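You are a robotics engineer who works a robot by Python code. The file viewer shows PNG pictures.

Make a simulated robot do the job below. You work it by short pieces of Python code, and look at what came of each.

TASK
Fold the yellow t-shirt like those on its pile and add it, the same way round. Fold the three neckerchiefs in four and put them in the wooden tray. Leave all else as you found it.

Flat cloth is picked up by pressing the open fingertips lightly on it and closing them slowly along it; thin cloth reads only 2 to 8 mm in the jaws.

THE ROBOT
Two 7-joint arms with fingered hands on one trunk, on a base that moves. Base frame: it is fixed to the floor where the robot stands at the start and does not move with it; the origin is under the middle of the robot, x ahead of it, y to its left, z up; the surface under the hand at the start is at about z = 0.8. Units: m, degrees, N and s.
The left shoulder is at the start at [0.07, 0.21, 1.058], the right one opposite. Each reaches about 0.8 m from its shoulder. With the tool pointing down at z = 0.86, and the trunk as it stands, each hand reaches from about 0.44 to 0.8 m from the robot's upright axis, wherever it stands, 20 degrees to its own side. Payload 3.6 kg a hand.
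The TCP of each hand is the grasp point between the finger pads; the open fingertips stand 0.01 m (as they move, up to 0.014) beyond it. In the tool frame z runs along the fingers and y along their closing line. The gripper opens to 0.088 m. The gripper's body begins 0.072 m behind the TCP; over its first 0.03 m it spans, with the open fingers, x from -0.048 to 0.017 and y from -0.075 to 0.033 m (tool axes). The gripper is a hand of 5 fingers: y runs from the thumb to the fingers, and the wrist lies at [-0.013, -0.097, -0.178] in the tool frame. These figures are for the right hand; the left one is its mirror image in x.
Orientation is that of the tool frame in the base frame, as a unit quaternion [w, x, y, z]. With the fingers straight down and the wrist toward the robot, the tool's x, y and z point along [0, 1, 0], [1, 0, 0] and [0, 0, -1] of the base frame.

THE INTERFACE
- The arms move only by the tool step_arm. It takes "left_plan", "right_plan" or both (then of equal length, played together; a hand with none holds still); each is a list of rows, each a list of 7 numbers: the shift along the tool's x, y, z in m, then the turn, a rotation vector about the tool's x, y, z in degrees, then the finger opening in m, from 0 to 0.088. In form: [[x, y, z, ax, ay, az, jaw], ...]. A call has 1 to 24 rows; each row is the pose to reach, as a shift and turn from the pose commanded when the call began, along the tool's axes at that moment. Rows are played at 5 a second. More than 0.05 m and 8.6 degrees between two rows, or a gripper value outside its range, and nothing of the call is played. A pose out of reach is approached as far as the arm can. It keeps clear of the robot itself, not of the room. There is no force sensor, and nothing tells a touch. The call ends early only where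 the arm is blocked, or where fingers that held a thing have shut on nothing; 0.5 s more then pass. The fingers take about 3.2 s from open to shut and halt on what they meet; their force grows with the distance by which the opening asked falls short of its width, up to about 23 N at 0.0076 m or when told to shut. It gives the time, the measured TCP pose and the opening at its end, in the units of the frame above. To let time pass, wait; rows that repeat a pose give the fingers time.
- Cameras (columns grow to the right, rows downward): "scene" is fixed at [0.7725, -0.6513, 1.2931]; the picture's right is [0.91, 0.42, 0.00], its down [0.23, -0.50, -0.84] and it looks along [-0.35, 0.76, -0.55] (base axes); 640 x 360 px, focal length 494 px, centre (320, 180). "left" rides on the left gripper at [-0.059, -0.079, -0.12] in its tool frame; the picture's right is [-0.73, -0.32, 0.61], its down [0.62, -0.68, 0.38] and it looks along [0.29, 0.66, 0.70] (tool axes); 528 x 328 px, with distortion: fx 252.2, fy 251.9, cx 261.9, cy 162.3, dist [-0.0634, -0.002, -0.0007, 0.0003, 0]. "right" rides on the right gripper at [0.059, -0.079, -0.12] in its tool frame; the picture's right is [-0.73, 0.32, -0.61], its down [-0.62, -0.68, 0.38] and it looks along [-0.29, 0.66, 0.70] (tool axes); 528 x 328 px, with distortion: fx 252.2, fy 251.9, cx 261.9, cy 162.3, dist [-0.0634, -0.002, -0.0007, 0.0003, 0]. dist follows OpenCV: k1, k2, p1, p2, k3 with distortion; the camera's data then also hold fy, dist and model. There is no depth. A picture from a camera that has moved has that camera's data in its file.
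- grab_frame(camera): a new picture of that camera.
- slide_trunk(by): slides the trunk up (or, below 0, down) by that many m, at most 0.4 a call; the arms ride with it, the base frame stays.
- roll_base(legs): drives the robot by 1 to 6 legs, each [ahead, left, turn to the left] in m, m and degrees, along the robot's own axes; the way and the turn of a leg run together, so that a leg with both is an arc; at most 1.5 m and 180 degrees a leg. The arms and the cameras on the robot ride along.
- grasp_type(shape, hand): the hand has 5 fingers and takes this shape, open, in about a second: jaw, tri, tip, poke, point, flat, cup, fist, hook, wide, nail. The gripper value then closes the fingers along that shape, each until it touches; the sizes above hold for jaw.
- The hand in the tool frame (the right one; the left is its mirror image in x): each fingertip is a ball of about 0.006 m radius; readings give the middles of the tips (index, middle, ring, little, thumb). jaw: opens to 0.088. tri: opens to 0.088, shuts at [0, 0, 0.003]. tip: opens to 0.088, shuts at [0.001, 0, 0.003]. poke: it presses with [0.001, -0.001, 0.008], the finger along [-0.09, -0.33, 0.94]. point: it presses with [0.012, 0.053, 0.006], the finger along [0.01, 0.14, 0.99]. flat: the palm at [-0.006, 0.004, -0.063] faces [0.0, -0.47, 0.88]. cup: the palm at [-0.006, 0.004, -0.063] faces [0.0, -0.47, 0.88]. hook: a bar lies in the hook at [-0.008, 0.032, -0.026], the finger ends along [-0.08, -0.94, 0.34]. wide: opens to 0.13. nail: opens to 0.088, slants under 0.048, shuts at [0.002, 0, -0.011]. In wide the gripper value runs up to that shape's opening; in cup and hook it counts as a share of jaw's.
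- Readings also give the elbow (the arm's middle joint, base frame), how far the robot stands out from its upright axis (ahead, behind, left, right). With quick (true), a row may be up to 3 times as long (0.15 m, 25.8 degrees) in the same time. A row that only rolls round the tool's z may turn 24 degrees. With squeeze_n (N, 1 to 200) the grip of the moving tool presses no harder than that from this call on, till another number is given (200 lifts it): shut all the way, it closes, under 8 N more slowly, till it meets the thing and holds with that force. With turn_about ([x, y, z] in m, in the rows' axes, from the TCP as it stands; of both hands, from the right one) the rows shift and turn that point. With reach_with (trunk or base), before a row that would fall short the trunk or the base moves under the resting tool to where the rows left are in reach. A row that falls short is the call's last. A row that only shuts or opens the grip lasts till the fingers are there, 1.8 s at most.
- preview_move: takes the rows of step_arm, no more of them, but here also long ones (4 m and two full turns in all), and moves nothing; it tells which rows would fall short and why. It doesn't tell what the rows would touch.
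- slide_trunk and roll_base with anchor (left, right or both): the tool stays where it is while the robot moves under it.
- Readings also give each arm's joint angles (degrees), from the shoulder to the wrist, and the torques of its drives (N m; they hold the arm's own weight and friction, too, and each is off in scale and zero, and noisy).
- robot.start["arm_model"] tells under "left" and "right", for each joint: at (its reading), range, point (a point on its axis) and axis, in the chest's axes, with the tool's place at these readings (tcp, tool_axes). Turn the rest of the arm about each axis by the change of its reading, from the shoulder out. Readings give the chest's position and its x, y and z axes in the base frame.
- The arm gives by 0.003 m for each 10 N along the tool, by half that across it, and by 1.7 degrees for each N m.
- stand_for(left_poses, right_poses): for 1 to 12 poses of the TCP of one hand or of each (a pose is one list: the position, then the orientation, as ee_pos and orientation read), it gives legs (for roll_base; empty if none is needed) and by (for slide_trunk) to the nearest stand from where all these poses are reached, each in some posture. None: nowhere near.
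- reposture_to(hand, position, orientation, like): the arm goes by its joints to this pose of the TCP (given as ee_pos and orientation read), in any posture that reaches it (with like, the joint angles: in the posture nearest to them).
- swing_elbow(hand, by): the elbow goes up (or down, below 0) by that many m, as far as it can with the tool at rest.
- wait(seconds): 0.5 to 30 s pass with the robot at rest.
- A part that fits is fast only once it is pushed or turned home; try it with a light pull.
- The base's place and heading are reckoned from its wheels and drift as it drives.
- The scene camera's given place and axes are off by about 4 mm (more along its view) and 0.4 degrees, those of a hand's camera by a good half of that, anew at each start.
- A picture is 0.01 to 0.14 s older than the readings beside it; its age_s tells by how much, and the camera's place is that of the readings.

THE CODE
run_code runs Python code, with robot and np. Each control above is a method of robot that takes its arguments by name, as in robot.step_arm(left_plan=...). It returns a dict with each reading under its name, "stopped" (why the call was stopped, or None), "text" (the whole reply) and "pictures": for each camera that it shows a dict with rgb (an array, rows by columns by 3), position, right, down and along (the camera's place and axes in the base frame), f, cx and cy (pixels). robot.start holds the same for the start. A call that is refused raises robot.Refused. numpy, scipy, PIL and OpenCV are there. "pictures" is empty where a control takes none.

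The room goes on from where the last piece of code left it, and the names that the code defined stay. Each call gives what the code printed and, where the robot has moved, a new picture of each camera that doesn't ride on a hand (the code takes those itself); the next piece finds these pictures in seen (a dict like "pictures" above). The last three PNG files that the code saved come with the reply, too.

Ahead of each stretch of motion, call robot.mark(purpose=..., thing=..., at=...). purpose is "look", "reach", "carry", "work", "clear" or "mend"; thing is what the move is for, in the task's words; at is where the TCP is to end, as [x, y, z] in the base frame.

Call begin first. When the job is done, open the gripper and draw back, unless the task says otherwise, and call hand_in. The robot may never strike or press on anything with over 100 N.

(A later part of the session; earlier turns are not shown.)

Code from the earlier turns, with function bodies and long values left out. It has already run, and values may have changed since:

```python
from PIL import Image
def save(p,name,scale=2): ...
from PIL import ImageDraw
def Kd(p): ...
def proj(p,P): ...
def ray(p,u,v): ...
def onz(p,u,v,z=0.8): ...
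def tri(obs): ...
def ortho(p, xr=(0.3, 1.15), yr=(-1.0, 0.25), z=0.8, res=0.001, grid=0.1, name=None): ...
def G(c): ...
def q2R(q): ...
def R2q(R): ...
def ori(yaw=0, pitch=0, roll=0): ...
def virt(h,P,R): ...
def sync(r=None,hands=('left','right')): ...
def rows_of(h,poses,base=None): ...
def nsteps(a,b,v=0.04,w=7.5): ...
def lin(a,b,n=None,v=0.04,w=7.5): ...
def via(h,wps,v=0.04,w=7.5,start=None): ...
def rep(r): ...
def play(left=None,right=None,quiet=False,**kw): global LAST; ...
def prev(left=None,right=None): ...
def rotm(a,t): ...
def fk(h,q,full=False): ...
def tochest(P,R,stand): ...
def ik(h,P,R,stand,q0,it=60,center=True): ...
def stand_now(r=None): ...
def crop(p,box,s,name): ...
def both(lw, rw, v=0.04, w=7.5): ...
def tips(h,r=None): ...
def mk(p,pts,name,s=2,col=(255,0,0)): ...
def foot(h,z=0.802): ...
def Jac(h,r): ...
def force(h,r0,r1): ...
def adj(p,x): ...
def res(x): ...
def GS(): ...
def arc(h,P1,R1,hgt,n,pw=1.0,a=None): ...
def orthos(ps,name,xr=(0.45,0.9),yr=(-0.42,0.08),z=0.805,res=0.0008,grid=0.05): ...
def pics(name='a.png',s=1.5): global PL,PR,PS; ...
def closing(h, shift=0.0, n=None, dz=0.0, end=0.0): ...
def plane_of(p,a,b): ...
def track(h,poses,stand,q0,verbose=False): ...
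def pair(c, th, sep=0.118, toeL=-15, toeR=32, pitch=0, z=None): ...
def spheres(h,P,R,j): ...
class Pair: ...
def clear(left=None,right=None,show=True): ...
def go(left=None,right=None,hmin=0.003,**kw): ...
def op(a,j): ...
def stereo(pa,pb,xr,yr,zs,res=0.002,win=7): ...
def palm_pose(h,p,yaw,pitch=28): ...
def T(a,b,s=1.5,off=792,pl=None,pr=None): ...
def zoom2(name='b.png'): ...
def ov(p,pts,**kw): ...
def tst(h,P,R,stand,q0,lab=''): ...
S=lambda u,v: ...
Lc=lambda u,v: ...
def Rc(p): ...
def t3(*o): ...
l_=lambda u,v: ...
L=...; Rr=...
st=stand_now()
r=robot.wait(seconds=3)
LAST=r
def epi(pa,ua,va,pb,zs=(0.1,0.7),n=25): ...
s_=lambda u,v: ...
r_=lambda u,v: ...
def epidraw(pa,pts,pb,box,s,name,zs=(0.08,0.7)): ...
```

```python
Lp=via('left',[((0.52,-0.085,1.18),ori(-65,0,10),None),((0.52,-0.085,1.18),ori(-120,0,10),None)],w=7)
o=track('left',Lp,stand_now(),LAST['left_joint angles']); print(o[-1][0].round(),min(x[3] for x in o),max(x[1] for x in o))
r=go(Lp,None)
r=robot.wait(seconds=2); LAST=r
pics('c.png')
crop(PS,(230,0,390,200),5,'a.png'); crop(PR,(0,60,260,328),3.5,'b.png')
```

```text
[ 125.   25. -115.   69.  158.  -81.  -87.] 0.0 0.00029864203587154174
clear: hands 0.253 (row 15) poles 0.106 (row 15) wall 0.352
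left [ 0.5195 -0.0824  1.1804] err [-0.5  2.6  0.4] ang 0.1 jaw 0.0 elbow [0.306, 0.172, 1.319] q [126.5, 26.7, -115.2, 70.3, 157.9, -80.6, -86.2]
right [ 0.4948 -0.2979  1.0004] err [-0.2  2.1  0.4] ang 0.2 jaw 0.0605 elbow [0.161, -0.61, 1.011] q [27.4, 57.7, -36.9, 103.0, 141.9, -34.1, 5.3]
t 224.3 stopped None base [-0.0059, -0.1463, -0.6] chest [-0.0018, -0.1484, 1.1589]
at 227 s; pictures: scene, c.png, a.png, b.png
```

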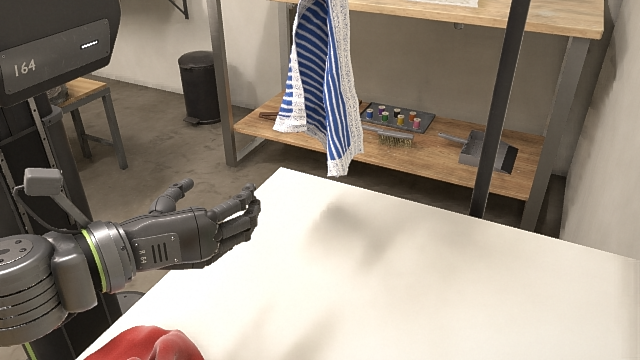

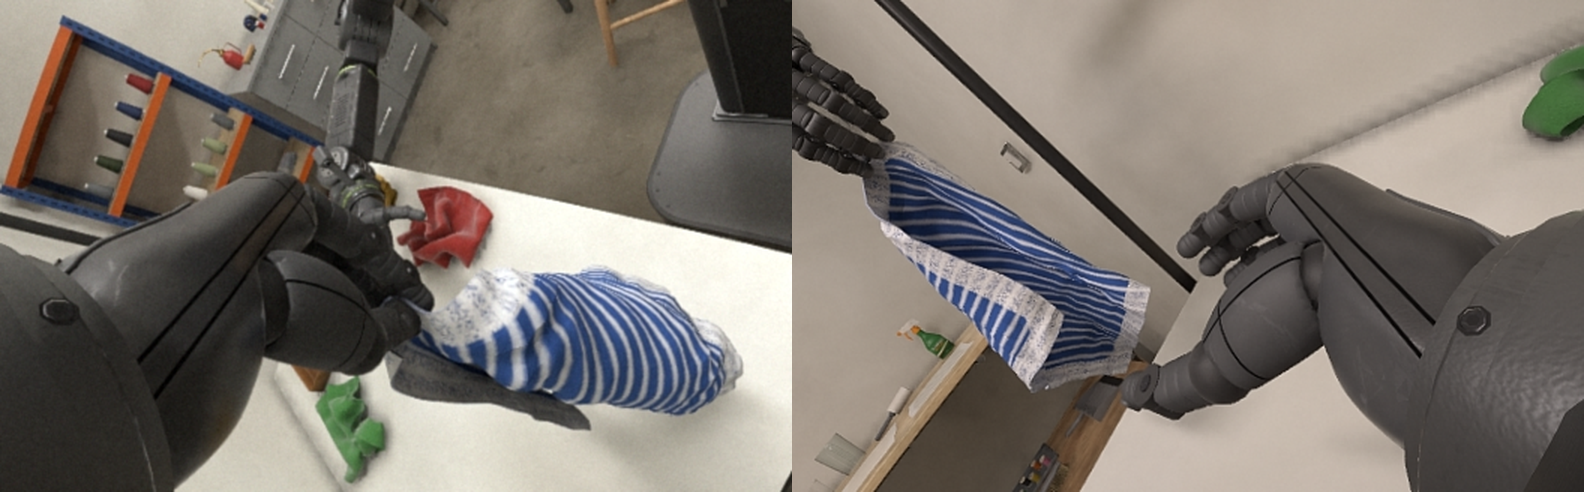

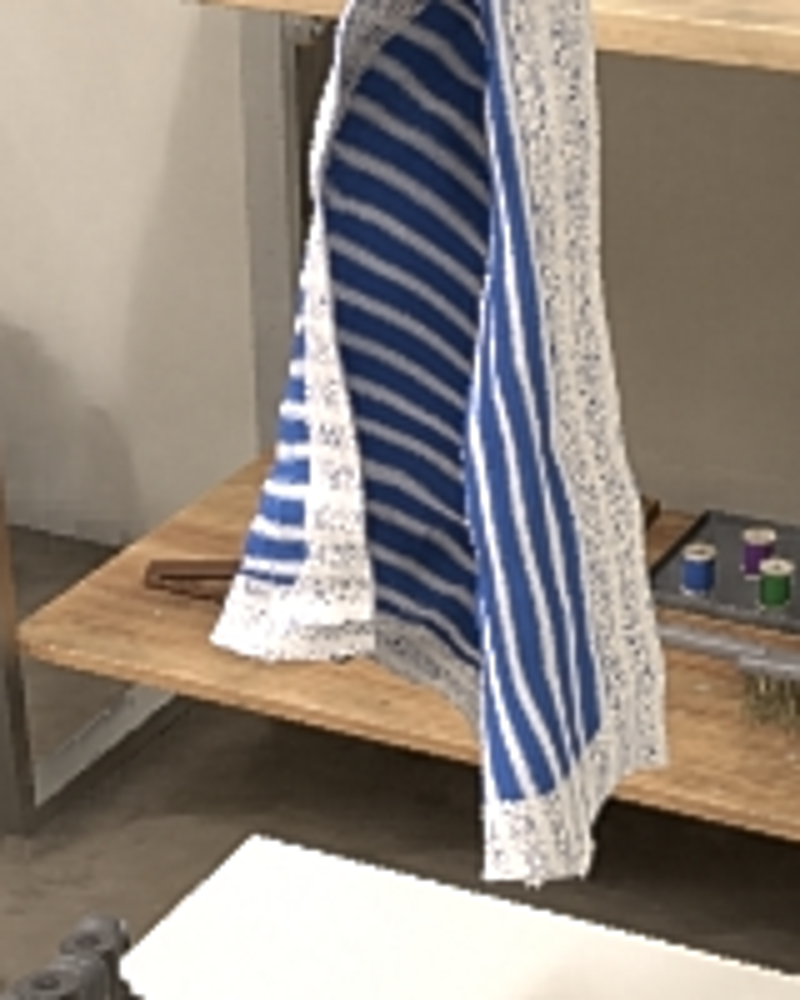

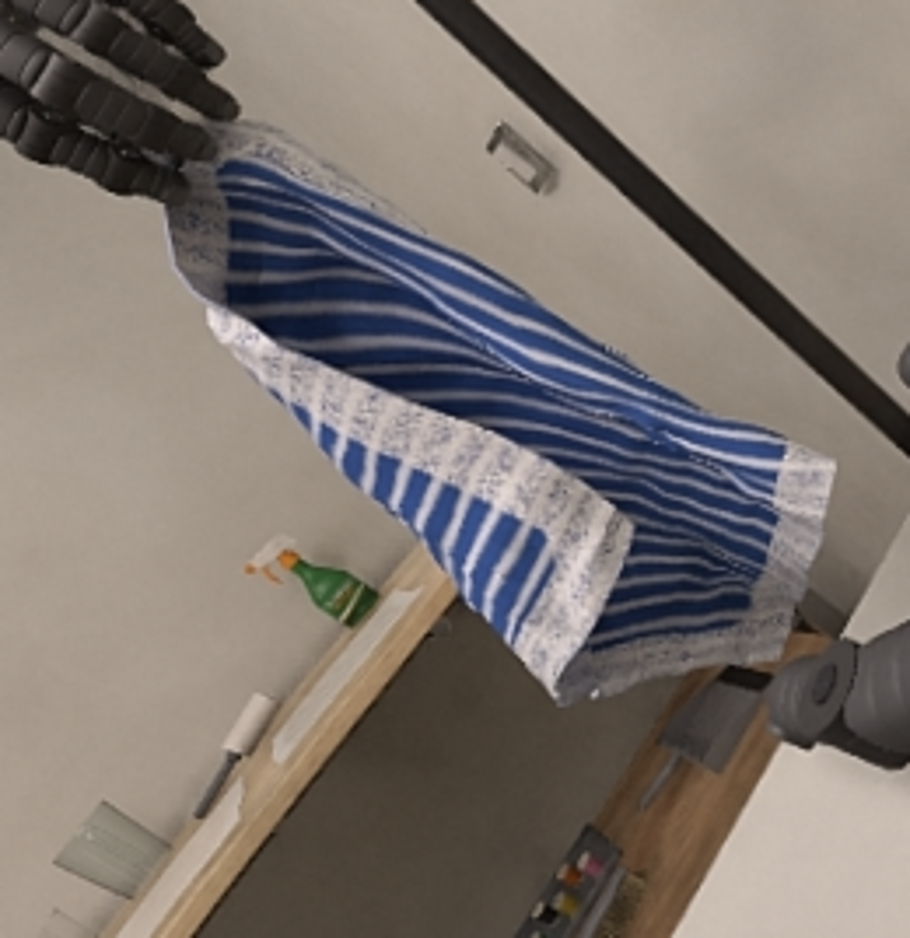

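```python
Bc=t3(s_(375,650),r_(632,525)); print('B',Bc)
print('Bf',t3(s_(300,578),r_(545,535)))
print('tip',t3(s_(212,642),r_(562,705)))
print('field at fold',t3(s_(243,572),r_(512,645)))
print('field stripe3',t3(s_(307,455),r_(478,495)),t3(s_(307,410),r_(447,480)),t3(s_(307,495),r_(510,515)))
print('D flap fold bottom',t3(s_(487,878),r_(835,462)), 'D',t3(s_(665,765),r_(835,462)))
epidraw(PR,[r_(632,525)[1:],r_(545,535)[1:],r_(500,440)[1:],r_(400,397)[1:],r_(835,462)[1:]],PS,(230,0,390,200),5,'a.png')
```

```text
B (array([ 0.5114, -0.1237,  0.9946]), 0.0002)
Bf (array([ 0.4916, -0.1291,  1.0156]), 0.0018)
tip (array([ 0.4529, -0.1093,  0.976 ]), 0.0013)
field at fold (array([ 0.4607, -0.1043,  0.9989]), 0.0002)
field stripe3 (array([ 0.4897, -0.1176,  1.0416]), 0.0019) (array([ 0.4882, -0.1138,  1.052 ]), 0.0023) (array([ 0.4901, -0.1189,  1.0304]), 0.0024)
D flap fold bottom (array([ 0.5618, -0.1615,  0.9583]), 0.0006) D (array([ 0.5861, -0.0973,  0.9472]), 0.0148)
at 227 s; pictures: a.png
```

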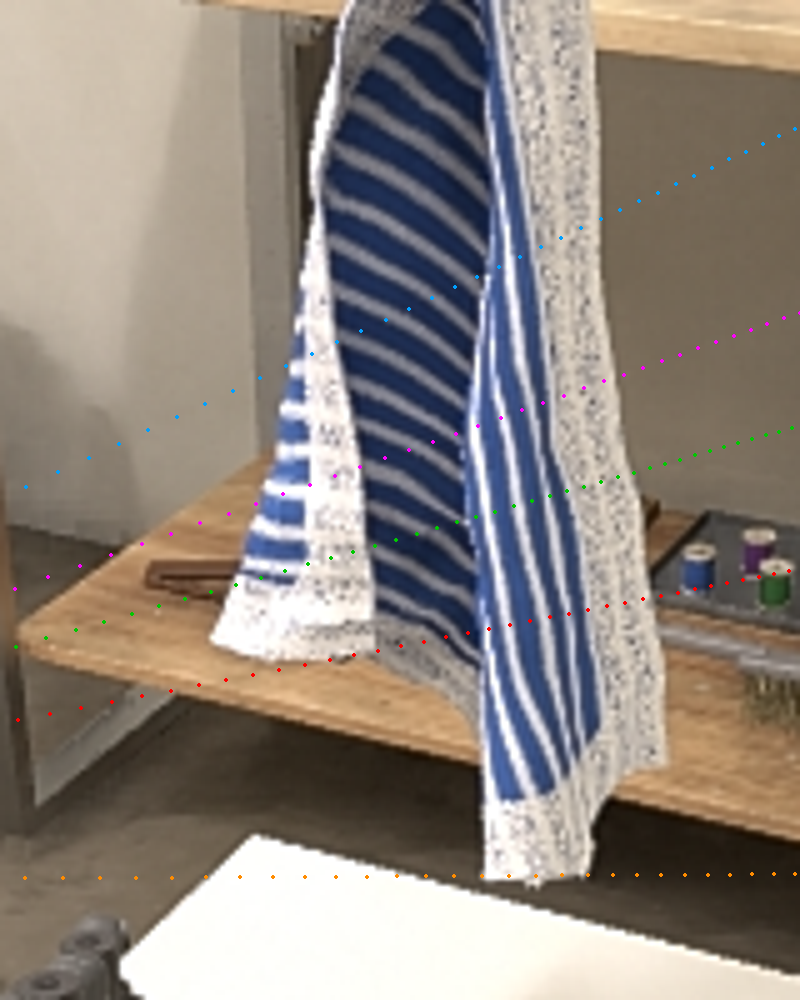

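```python
qL=LAST['left_joint angles']; qR=LAST['right_joint angles']; st0=stand_now()
def maxyaw(h,P,st,q0,y0,dy,pitch,roll):
    q=np.array(q0,float); y=y0; best=None
    for k in range(30):
        q,e,a,mg=ik(h,np.array(P,float),ori(y,pitch,roll),st,q,it=40)
        if e>0.002 or a>0.7: break
        best=y; y+=dy
    return best
for dz in (0,0.08,0.16):
  for dx,dy in ((0,0),(-0.06,0),(-0.06,-0.08),(-0.06,0.08),(-0.1,0)):
    st=(st0[0],st0[1],st0[2],st0[3]+dz)
    print(dz,dx,dy,'L',maxyaw('left',(0.52+dx,-0.085+dy,1.18),st,qL,-100,-5,0,10),maxyaw('left',(0.52+dx,-0.085+dy,1.18),st,qL,-100,-5,-10,10),'R',maxyaw('right',(0.492+dx,-0.117+dy,1.035),st,qR,10,5,0,90),maxyaw('right',(0.492+dx,-0.117+dy,1.035),st,qR,10,5,0,70))
```

```text
0 0 0 L -120 -125 R 60 65
0 -0.06 0 L -130 -140 R 70 75
0 -0.06 -0.08 L -135 -140 R 65 70
0 -0.06 0.08 L -125 -130 R 70 80
0 -0.1 0 L -135 -145 R 75 85
0.08 0 0 L -135 -145 R 55 65
0.08 -0.06 0 L -145 -160 R 65 75
0.08 -0.06 -0.08 L -150 -165 R 60 70
0.08 -0.06 0.08 L -140 -155 R 70 75
0.08 -0.1 0 L -155 -175 R 75 85
0.16 0 0 L -145 -165 R 50 60
0.16 -0.06 0 L -160 -195 R 60 75
0.16 -0.06 -0.08 L -165 -185 R 55 70
0.16 -0.06 0.08 L -155 -185 R 60 75
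0.16 -0.1 0 L -175 -210 R 70 80
at 227 s; pictures: none, as the robot has not moved
```

```python
robot.mark(purpose='reach',thing='blue neckerchief, second corner',at=[0.492,-0.117,1.032])
Rp=via('right',[((0.512,-0.21,1.028),ori(38,0,88),0.042,0.03),((0.513,-0.162,1.032),ori(45,0,88),0.04,0.016)])
r=go(None,Rp)
pics('c.png')
crop(PS,(200,0,400,220),4.5,'a.png'); save(PR,'b.png',2.5)
```

```text
clear: hands 0.142 (row 7) poles 0.106 (row 0) wall 0.337
left [ 0.5193 -0.0816  1.1805] err [-0.7  3.4  0.5] ang 0.4 jaw 0.0 elbow [0.306, 0.173, 1.32] q [126.7, 26.8, -115.1, 70.7, 157.7, -80.5, -86.0]
right [ 0.5128 -0.1606  1.0317] err [-0.2  1.4 -0.3] ang 0.2 jaw 0.0395 elbow [0.302, -0.479, 1.009] q [54.5, 26.5, -50.6, 70.5, 138.5, -68.7, 7.1]
t 229.7 stopped None base [-0.0059, -0.1463, -0.6] chest [-0.0014, -0.1479, 1.1587]
at 230 s; pictures: scene, c.png, a.png, b.png
```

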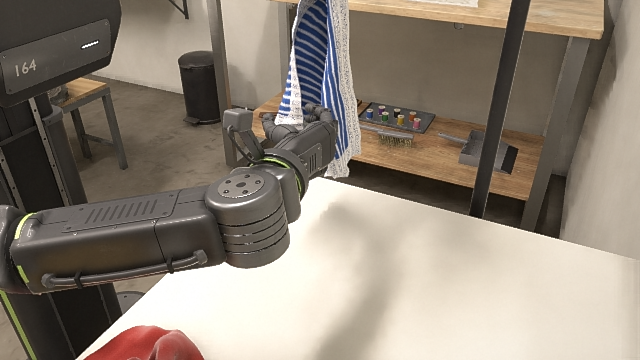

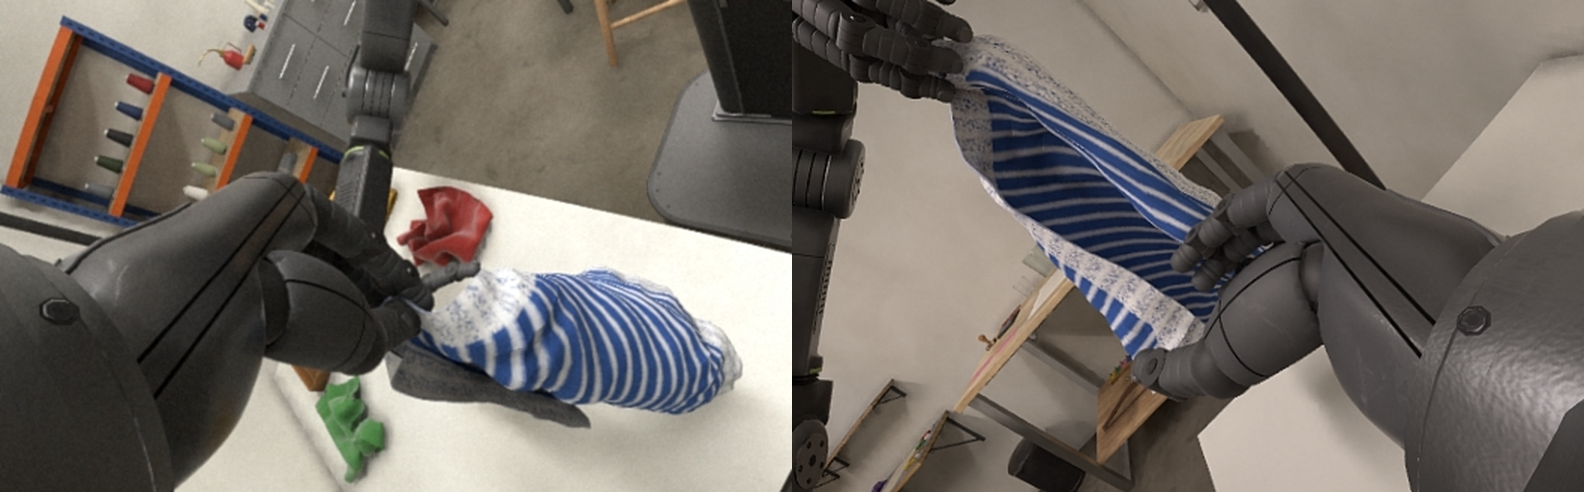

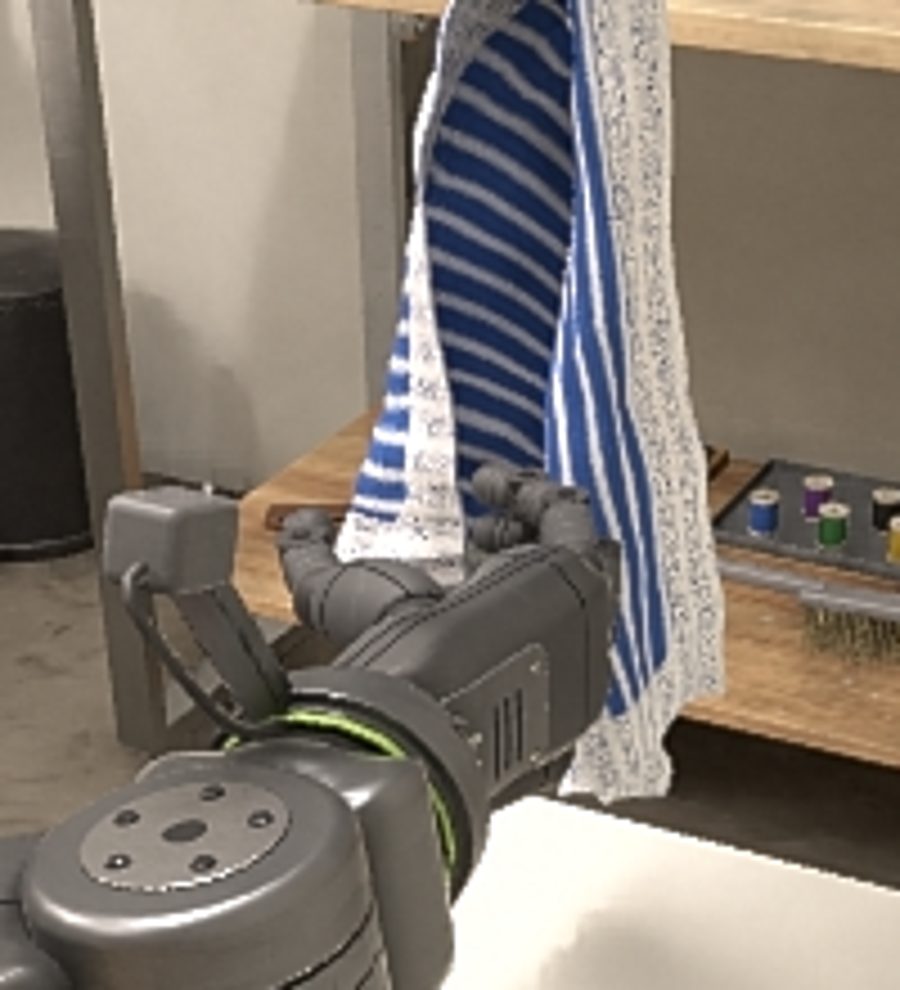

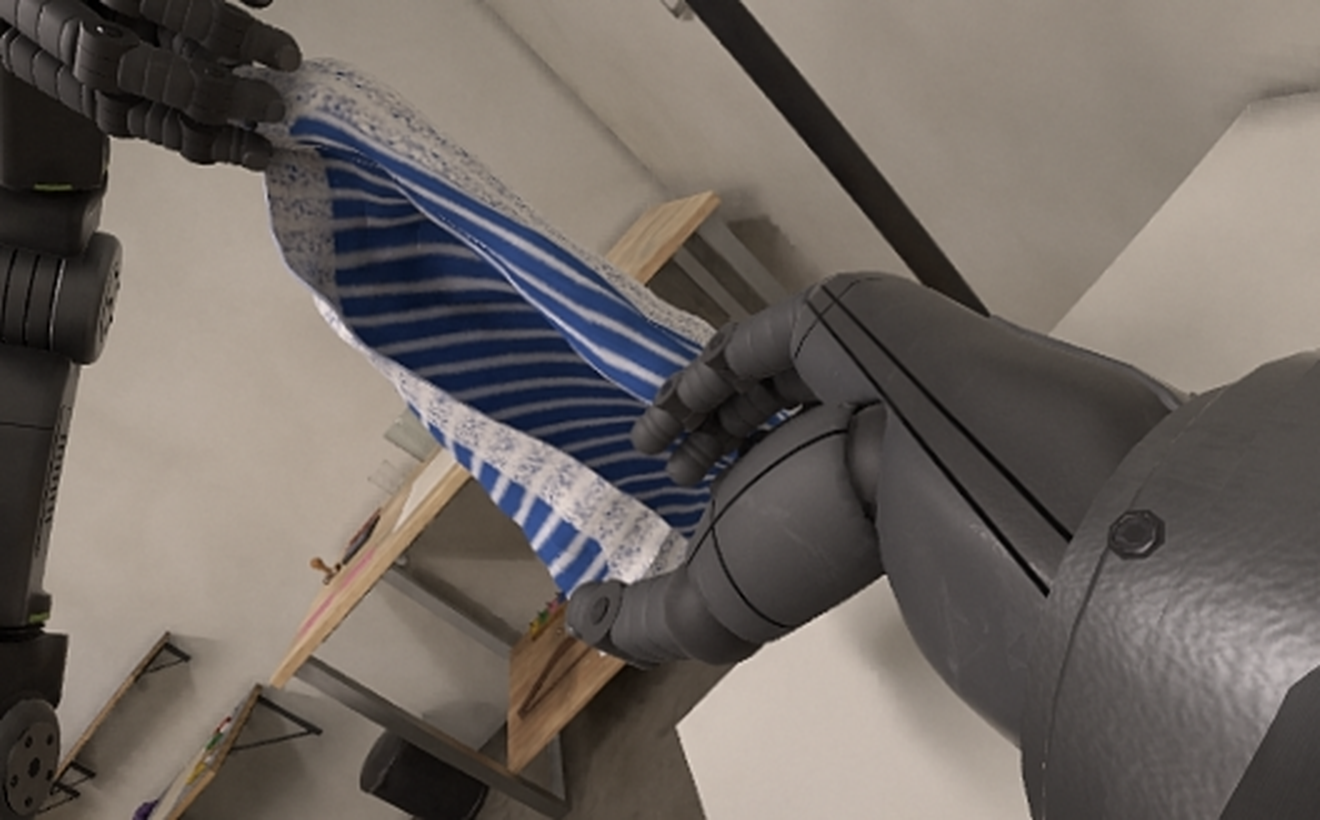

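```python
Rp=via('right',[((0.509,-0.142,1.032),ori(45,0,88),0.04,0.012),((0.501,-0.124,1.032),ori(48,0,88),0.04,0.012),((0.492,-0.116,1.032),ori(50,0,88),0.04,0.008)])
r=go(None,Rp)
pics('c.png')
crop(PS,(200,0,400,220),4.5,'a.png'); save(PR,'b.png',2.5)
```

```text
clear: hands 0.130 (row 5) poles 0.106 (row 0) wall 0.336
left [ 0.5193 -0.0812  1.1805] err [-0.7  3.8  0.5] ang 0.3 jaw 0.0 elbow [0.306, 0.173, 1.32] q [126.7, 26.8, -115.1, 70.7, 157.7, -80.5, -86.0]
right [ 0.4922 -0.1139  1.0318] err [ 0.2  2.1 -0.2] ang 0.3 jaw 0.0395 elbow [0.312, -0.451, 1.004] q [55.0, 21.0, -52.3, 70.7, 136.5, -68.6, 7.8]
t 231.5 stopped None base [-0.0059, -0.1463, -0.6] chest [-0.0013, -0.1476, 1.1587]
at 232 s; pictures: scene, c.png, a.png, b.png
```

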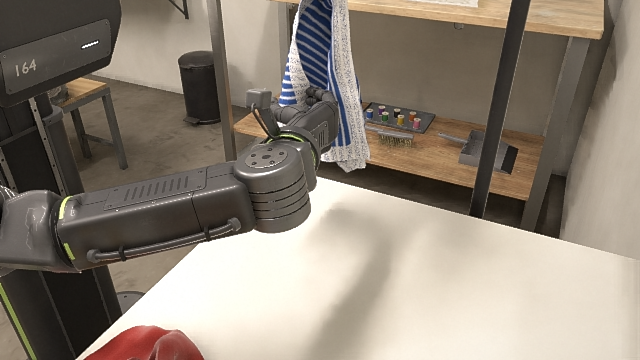

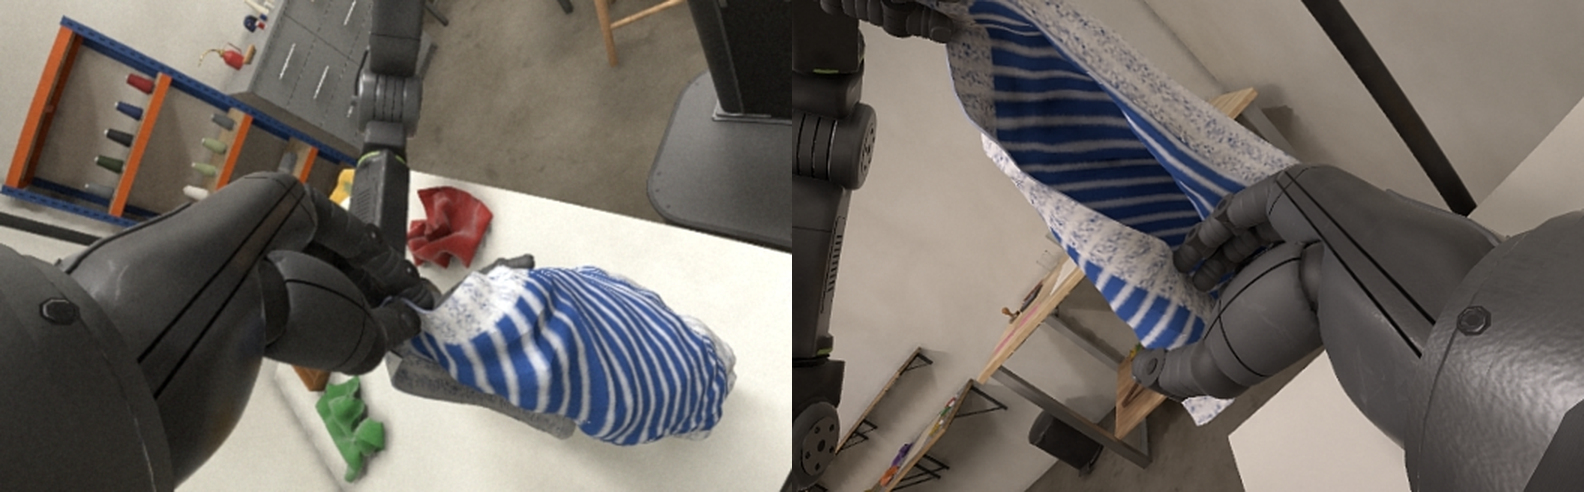

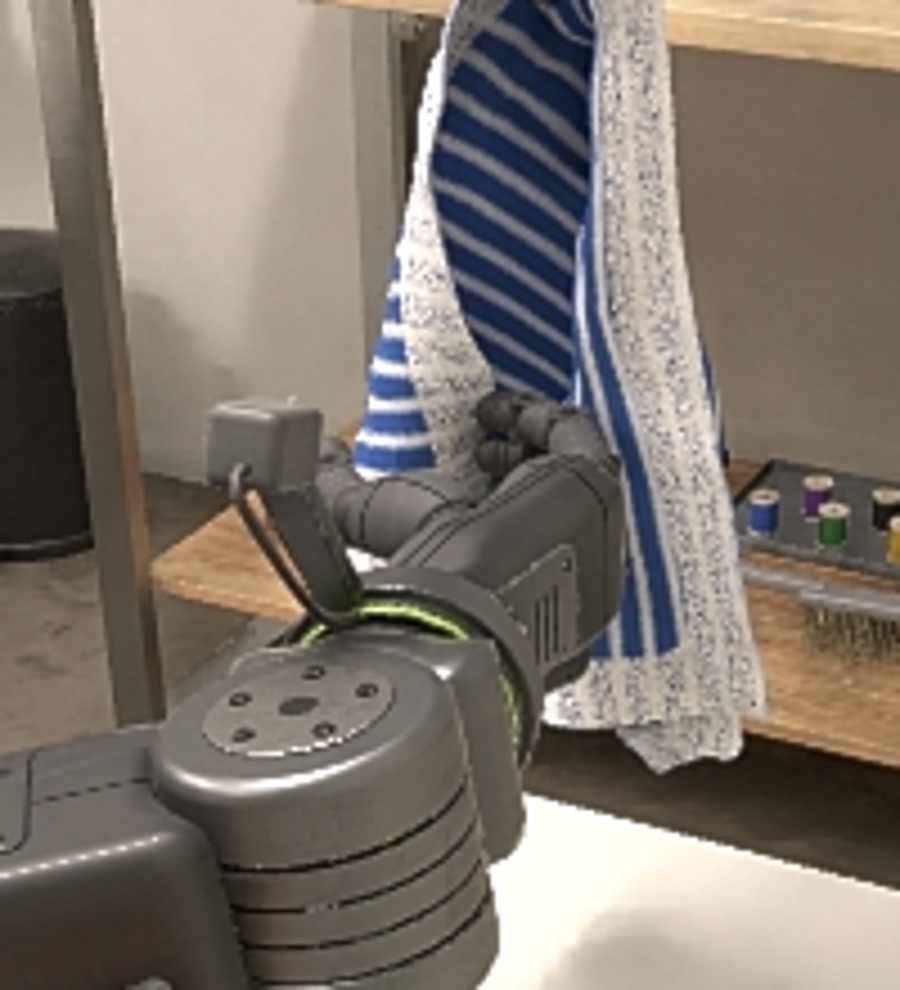

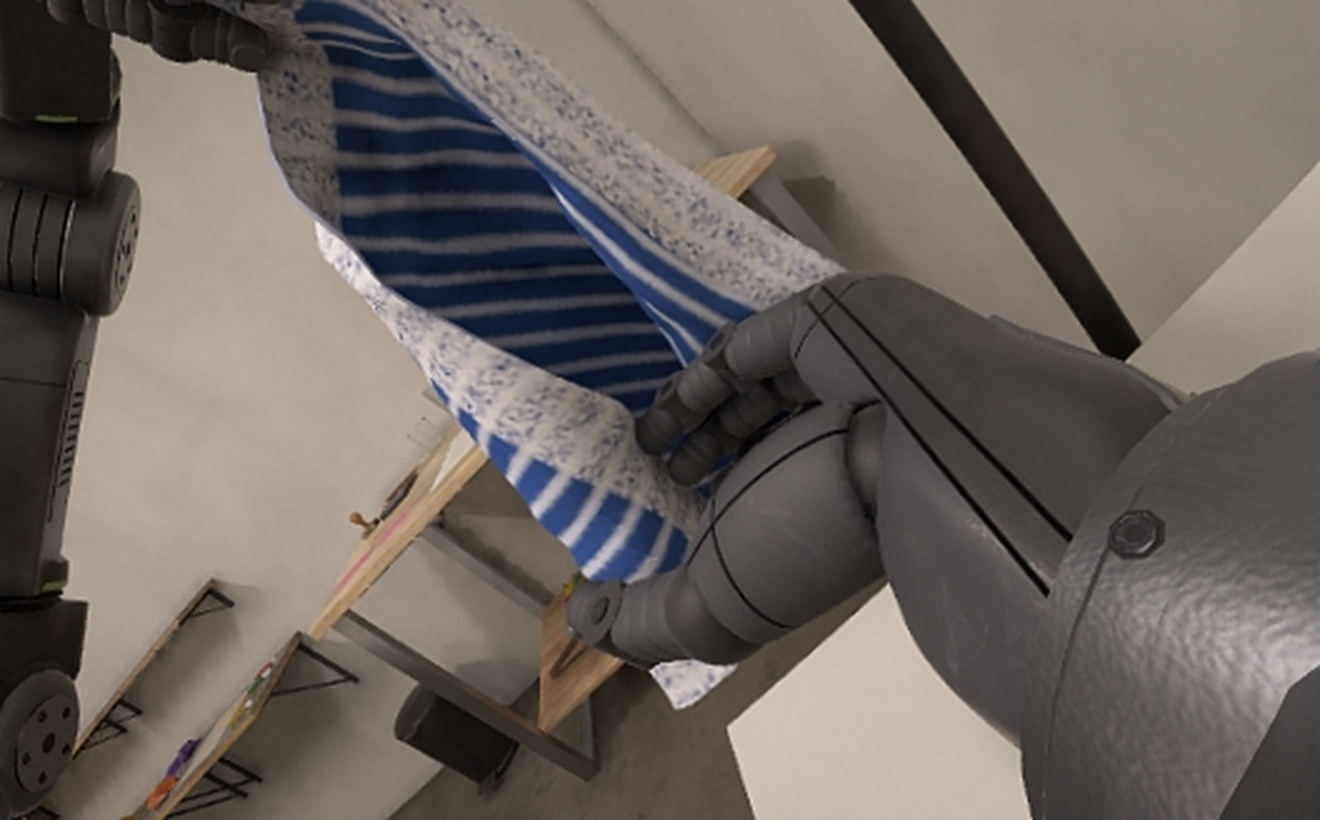

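```python
pics('c.png')
s_=lambda u,v:(PS,200+u/4.5,v/4.5); r_=lambda u,v:(PR,u/2.5,v/2.5)
crop(PS,(260,30,360,130),9,'a.png'); crop(PR,(150,110,330,290),5,'b.png')
print(tips('right').round(3))
print(t3(s_(485,375),r_(620,400)),t3(s_(465,325),r_(560,375)),t3(s_(433,465),r_(680,540)),t3(s_(415,400),r_(560,470)))
```

```text
[[ 0.506 -0.093  1.037]
 [ 0.507 -0.092  1.023]
 [ 0.509 -0.094  1.009]
 [ 0.518 -0.1    0.997]
 [ 0.472 -0.133  1.031]]
(array([ 0.514 , -0.1204,  1.0598]), 0.0005) (array([ 0.5099, -0.1238,  1.0743]), 0.0002) (array([ 0.5005, -0.1277,  1.0311]), 0.0012) (array([ 0.5035, -0.1469,  1.0634]), 0.0041)
at 233 s; pictures: c.png, a.png, b.png
```

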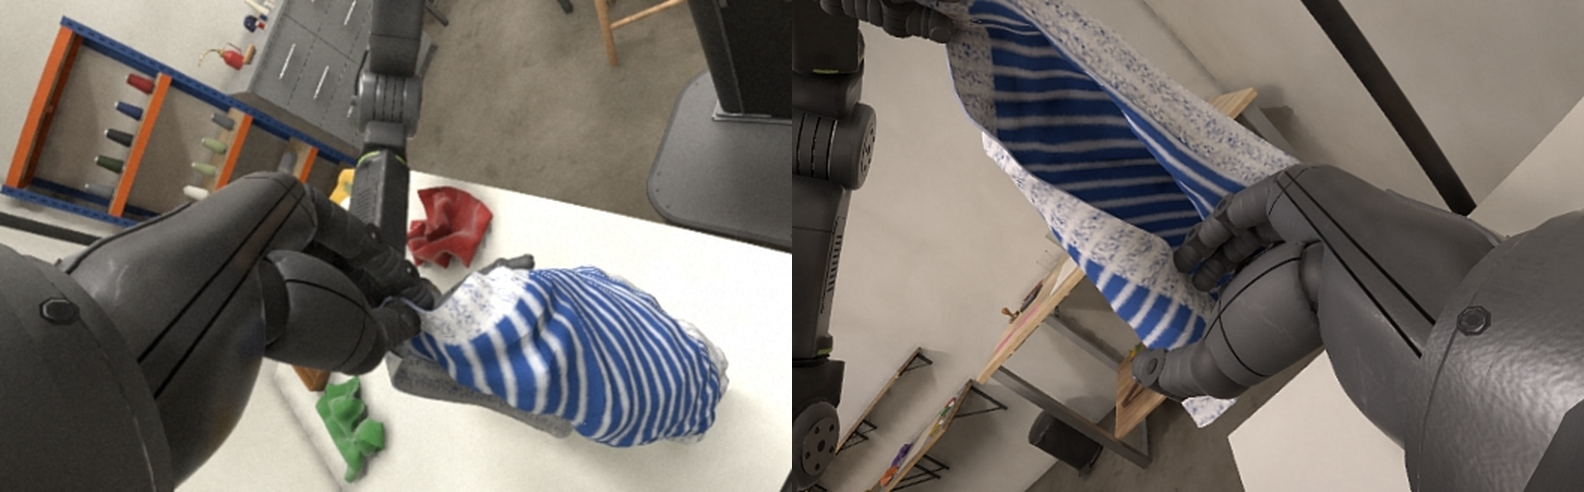

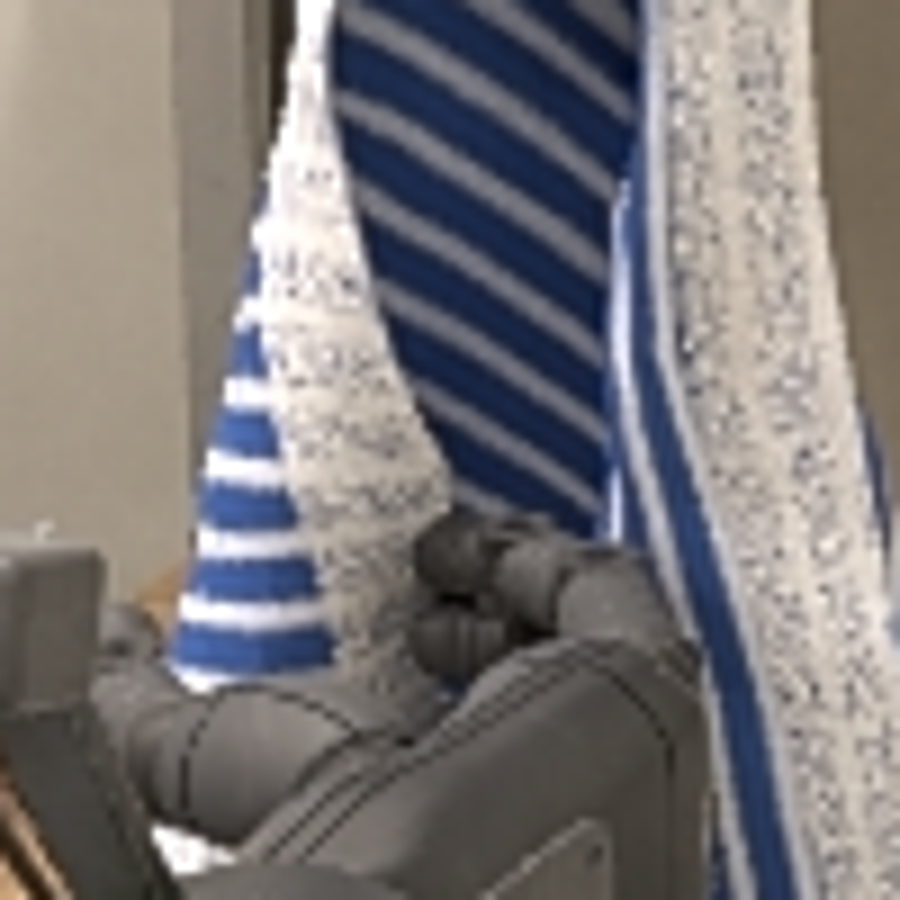

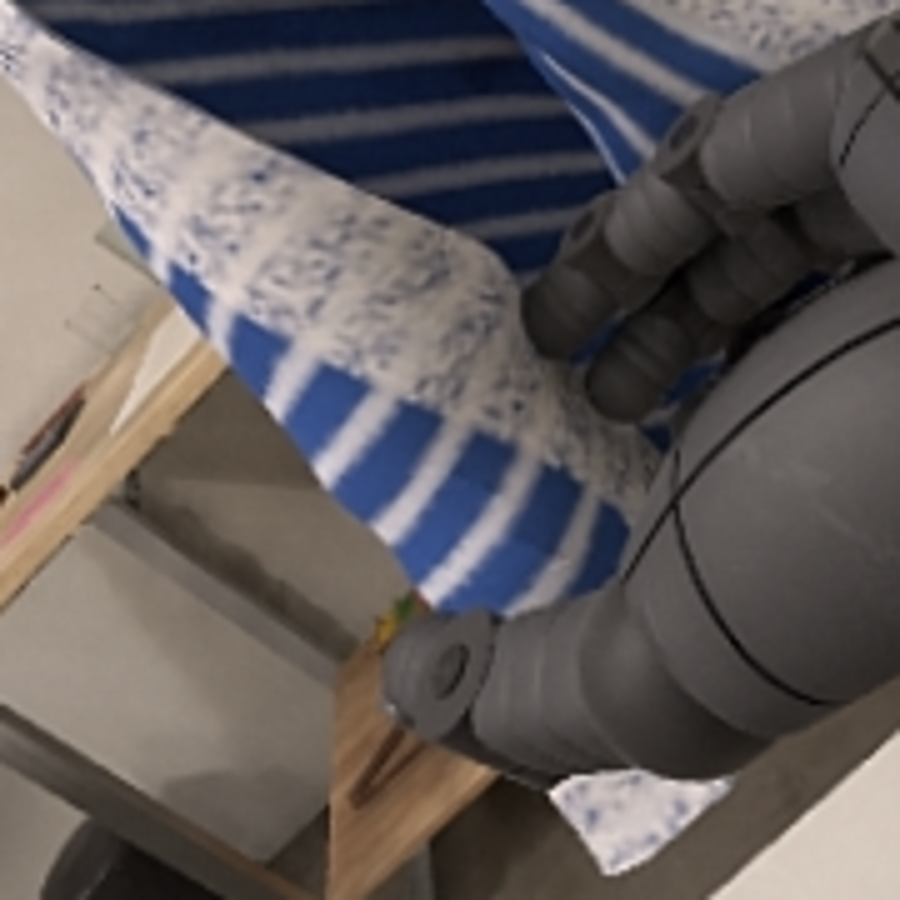

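```python
robot.mark(purpose='mend',thing='blue neckerchief, second corner',at=[0.497,-0.112,1.032])
Rp=via('right',[((0.500,-0.119,1.032),ori(36,0,88),0.046,0.008),((0.499,-0.113,1.032),ori(28,0,88),0.046,0.008)],w=5)
r=go(None,Rp)
pics('c.png')
crop(PS,(260,30,360,130),9,'a.png'); crop(PR,(150,110,330,290),5,'b.png')
```

```text
clear: hands 0.131 (row 0) poles 0.106 (row 0) wall 0.352
left [ 0.5191 -0.0816  1.1806] err [-0.9  3.4  0.6] ang 0.4 jaw 0.0 elbow [0.306, 0.173, 1.319] q [126.6, 26.8, -115.1, 70.6, 157.7, -80.5, -86.0]
right [ 0.4988 -0.1116  1.0318] err [-0.2  1.4 -0.2] ang 0.2 jaw 0.0451 elbow [0.275, -0.505, 0.991] q [48.4, 32.1, -54.1, 93.1, 128.3, -37.1, 18.7]
t 234.9 stopped None base [-0.0059, -0.1463, -0.6] chest [-0.0018, -0.1479, 1.1588]
at 235 s; pictures: scene, c.png, a.png, b.png
```

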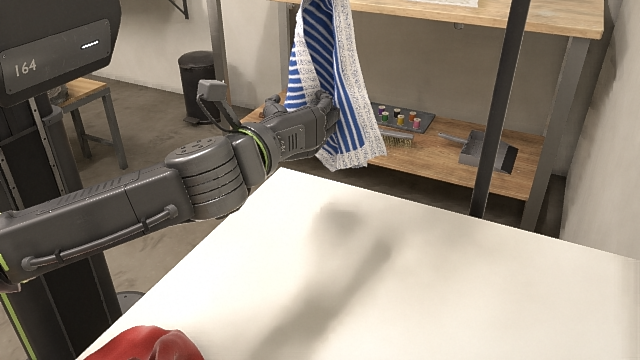

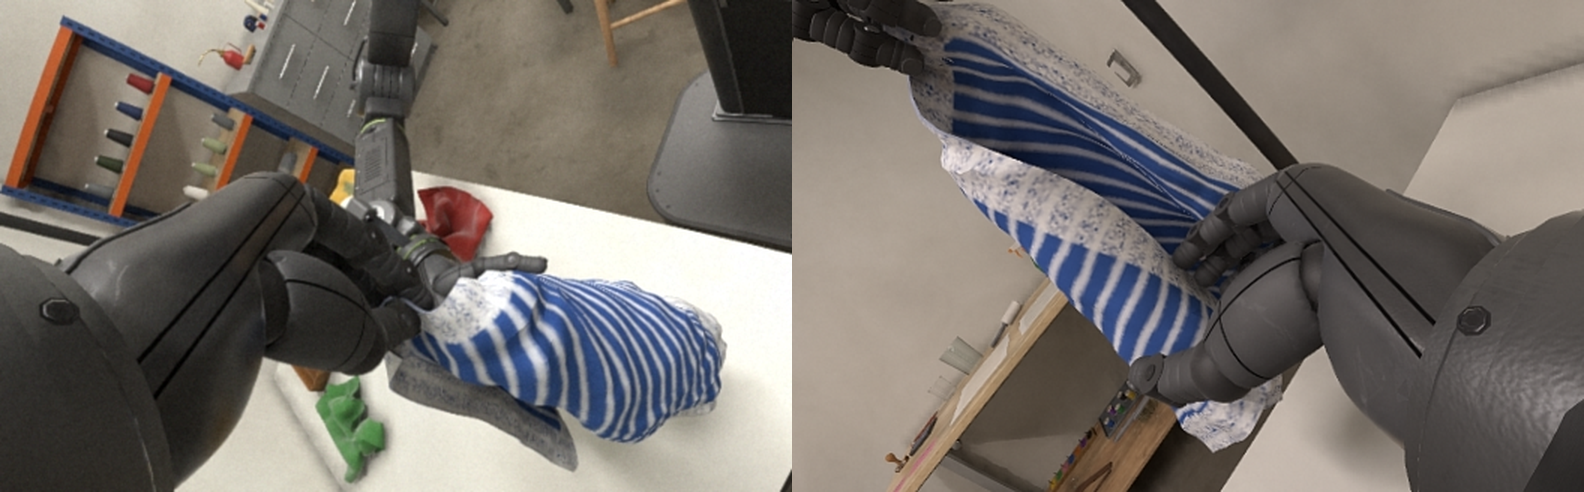

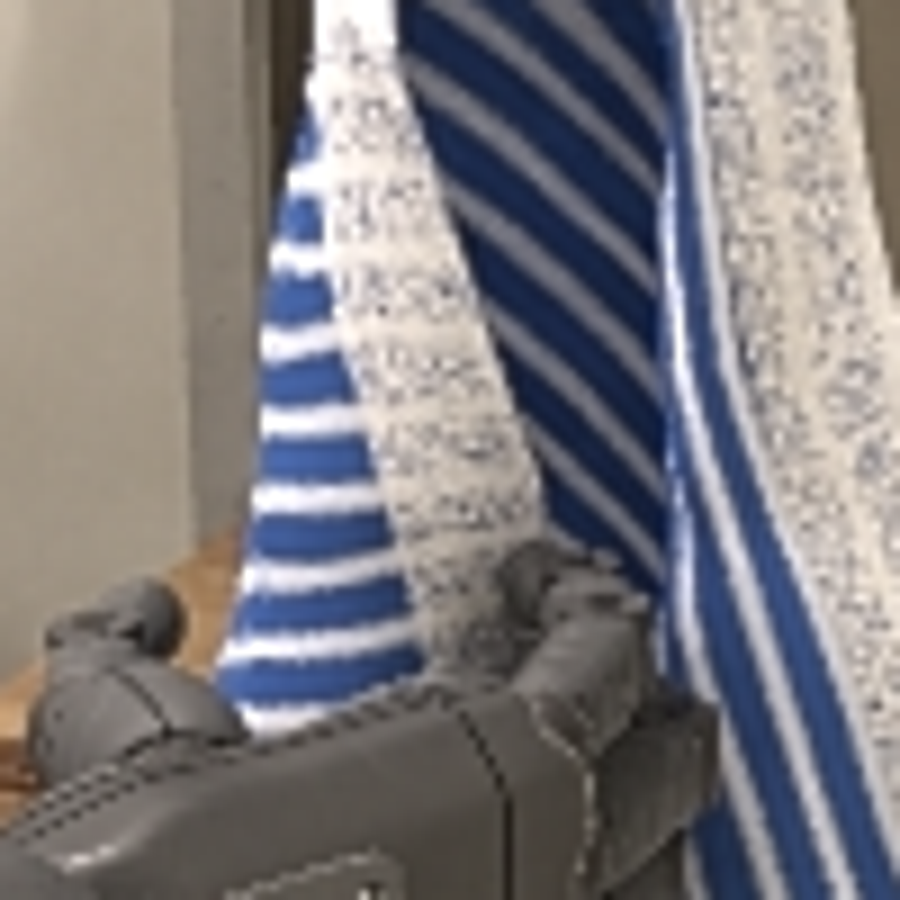

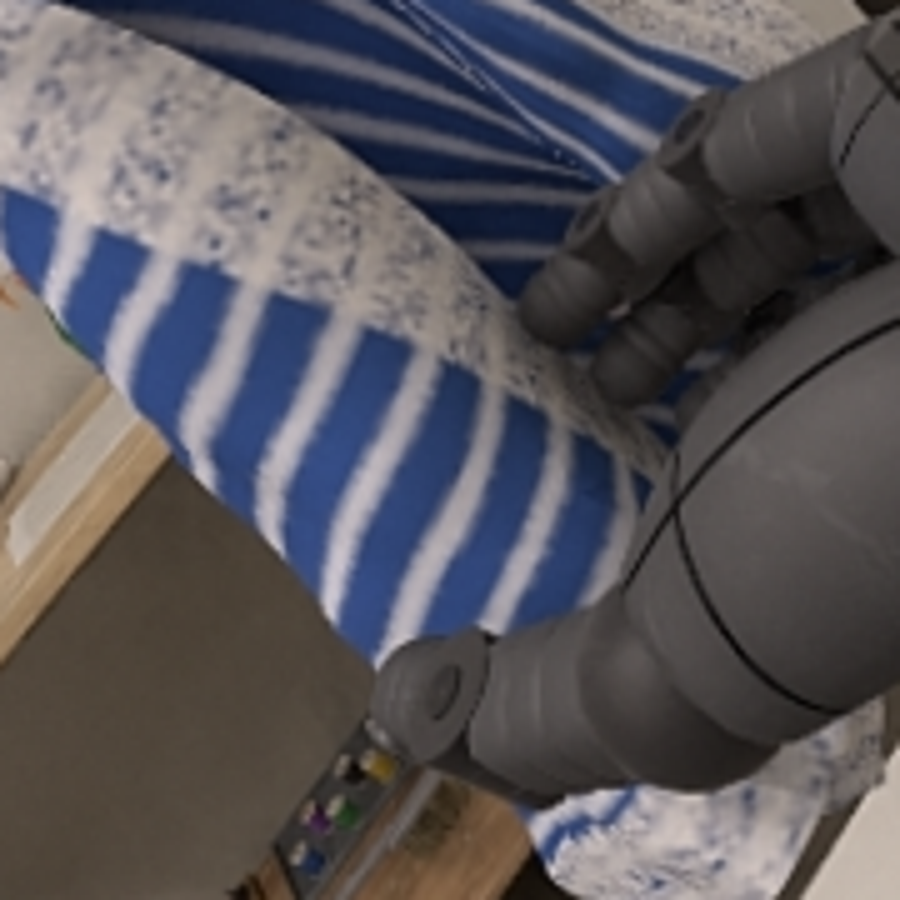

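```python
Rp=via('right',[((0.508,-0.145,1.032),ori(25,0,88),0.046,0.012),((0.514,-0.155,1.032),ori(22,0,88),0.05,0.012)],w=5)
r=go(None,Rp); r=robot.wait(seconds=1.5); LAST=r
pics('c.png')
crop(PS,(260,30,360,130),9,'a.png'); crop(PR,(110,110,330,290),5,'b.png'); print(tips('right').round(3))
```

```text
clear: hands 0.134 (row 0) poles 0.106 (row 0) wall 0.352
left [ 0.5192 -0.0817  1.1805] err [-0.8  3.3  0.5] ang 0.4 jaw 0.0 elbow [0.306, 0.173, 1.319] q [126.6, 26.8, -115.1, 70.6, 157.7, -80.5, -86.0]
right [ 0.5132 -0.1534  1.031 ] err [-0.8  1.6 -1. ] ang 0.3 jaw 0.0493 elbow [0.256, -0.532, 0.995] q [46.2, 37.9, -51.7, 95.6, 129.5, -34.4, 18.7]
t 237.7 stopped None base [-0.0059, -0.1463, -0.6] chest [-0.0017, -0.148, 1.1588]
[[ 0.541 -0.139  1.036]
 [ 0.541 -0.14   1.022]
 [ 0.542 -0.142  1.008]
 [ 0.549 -0.152  0.997]
 [ 0.484 -0.162  1.031]]
at 240 s; pictures: scene, c.png, a.png, b.png
```

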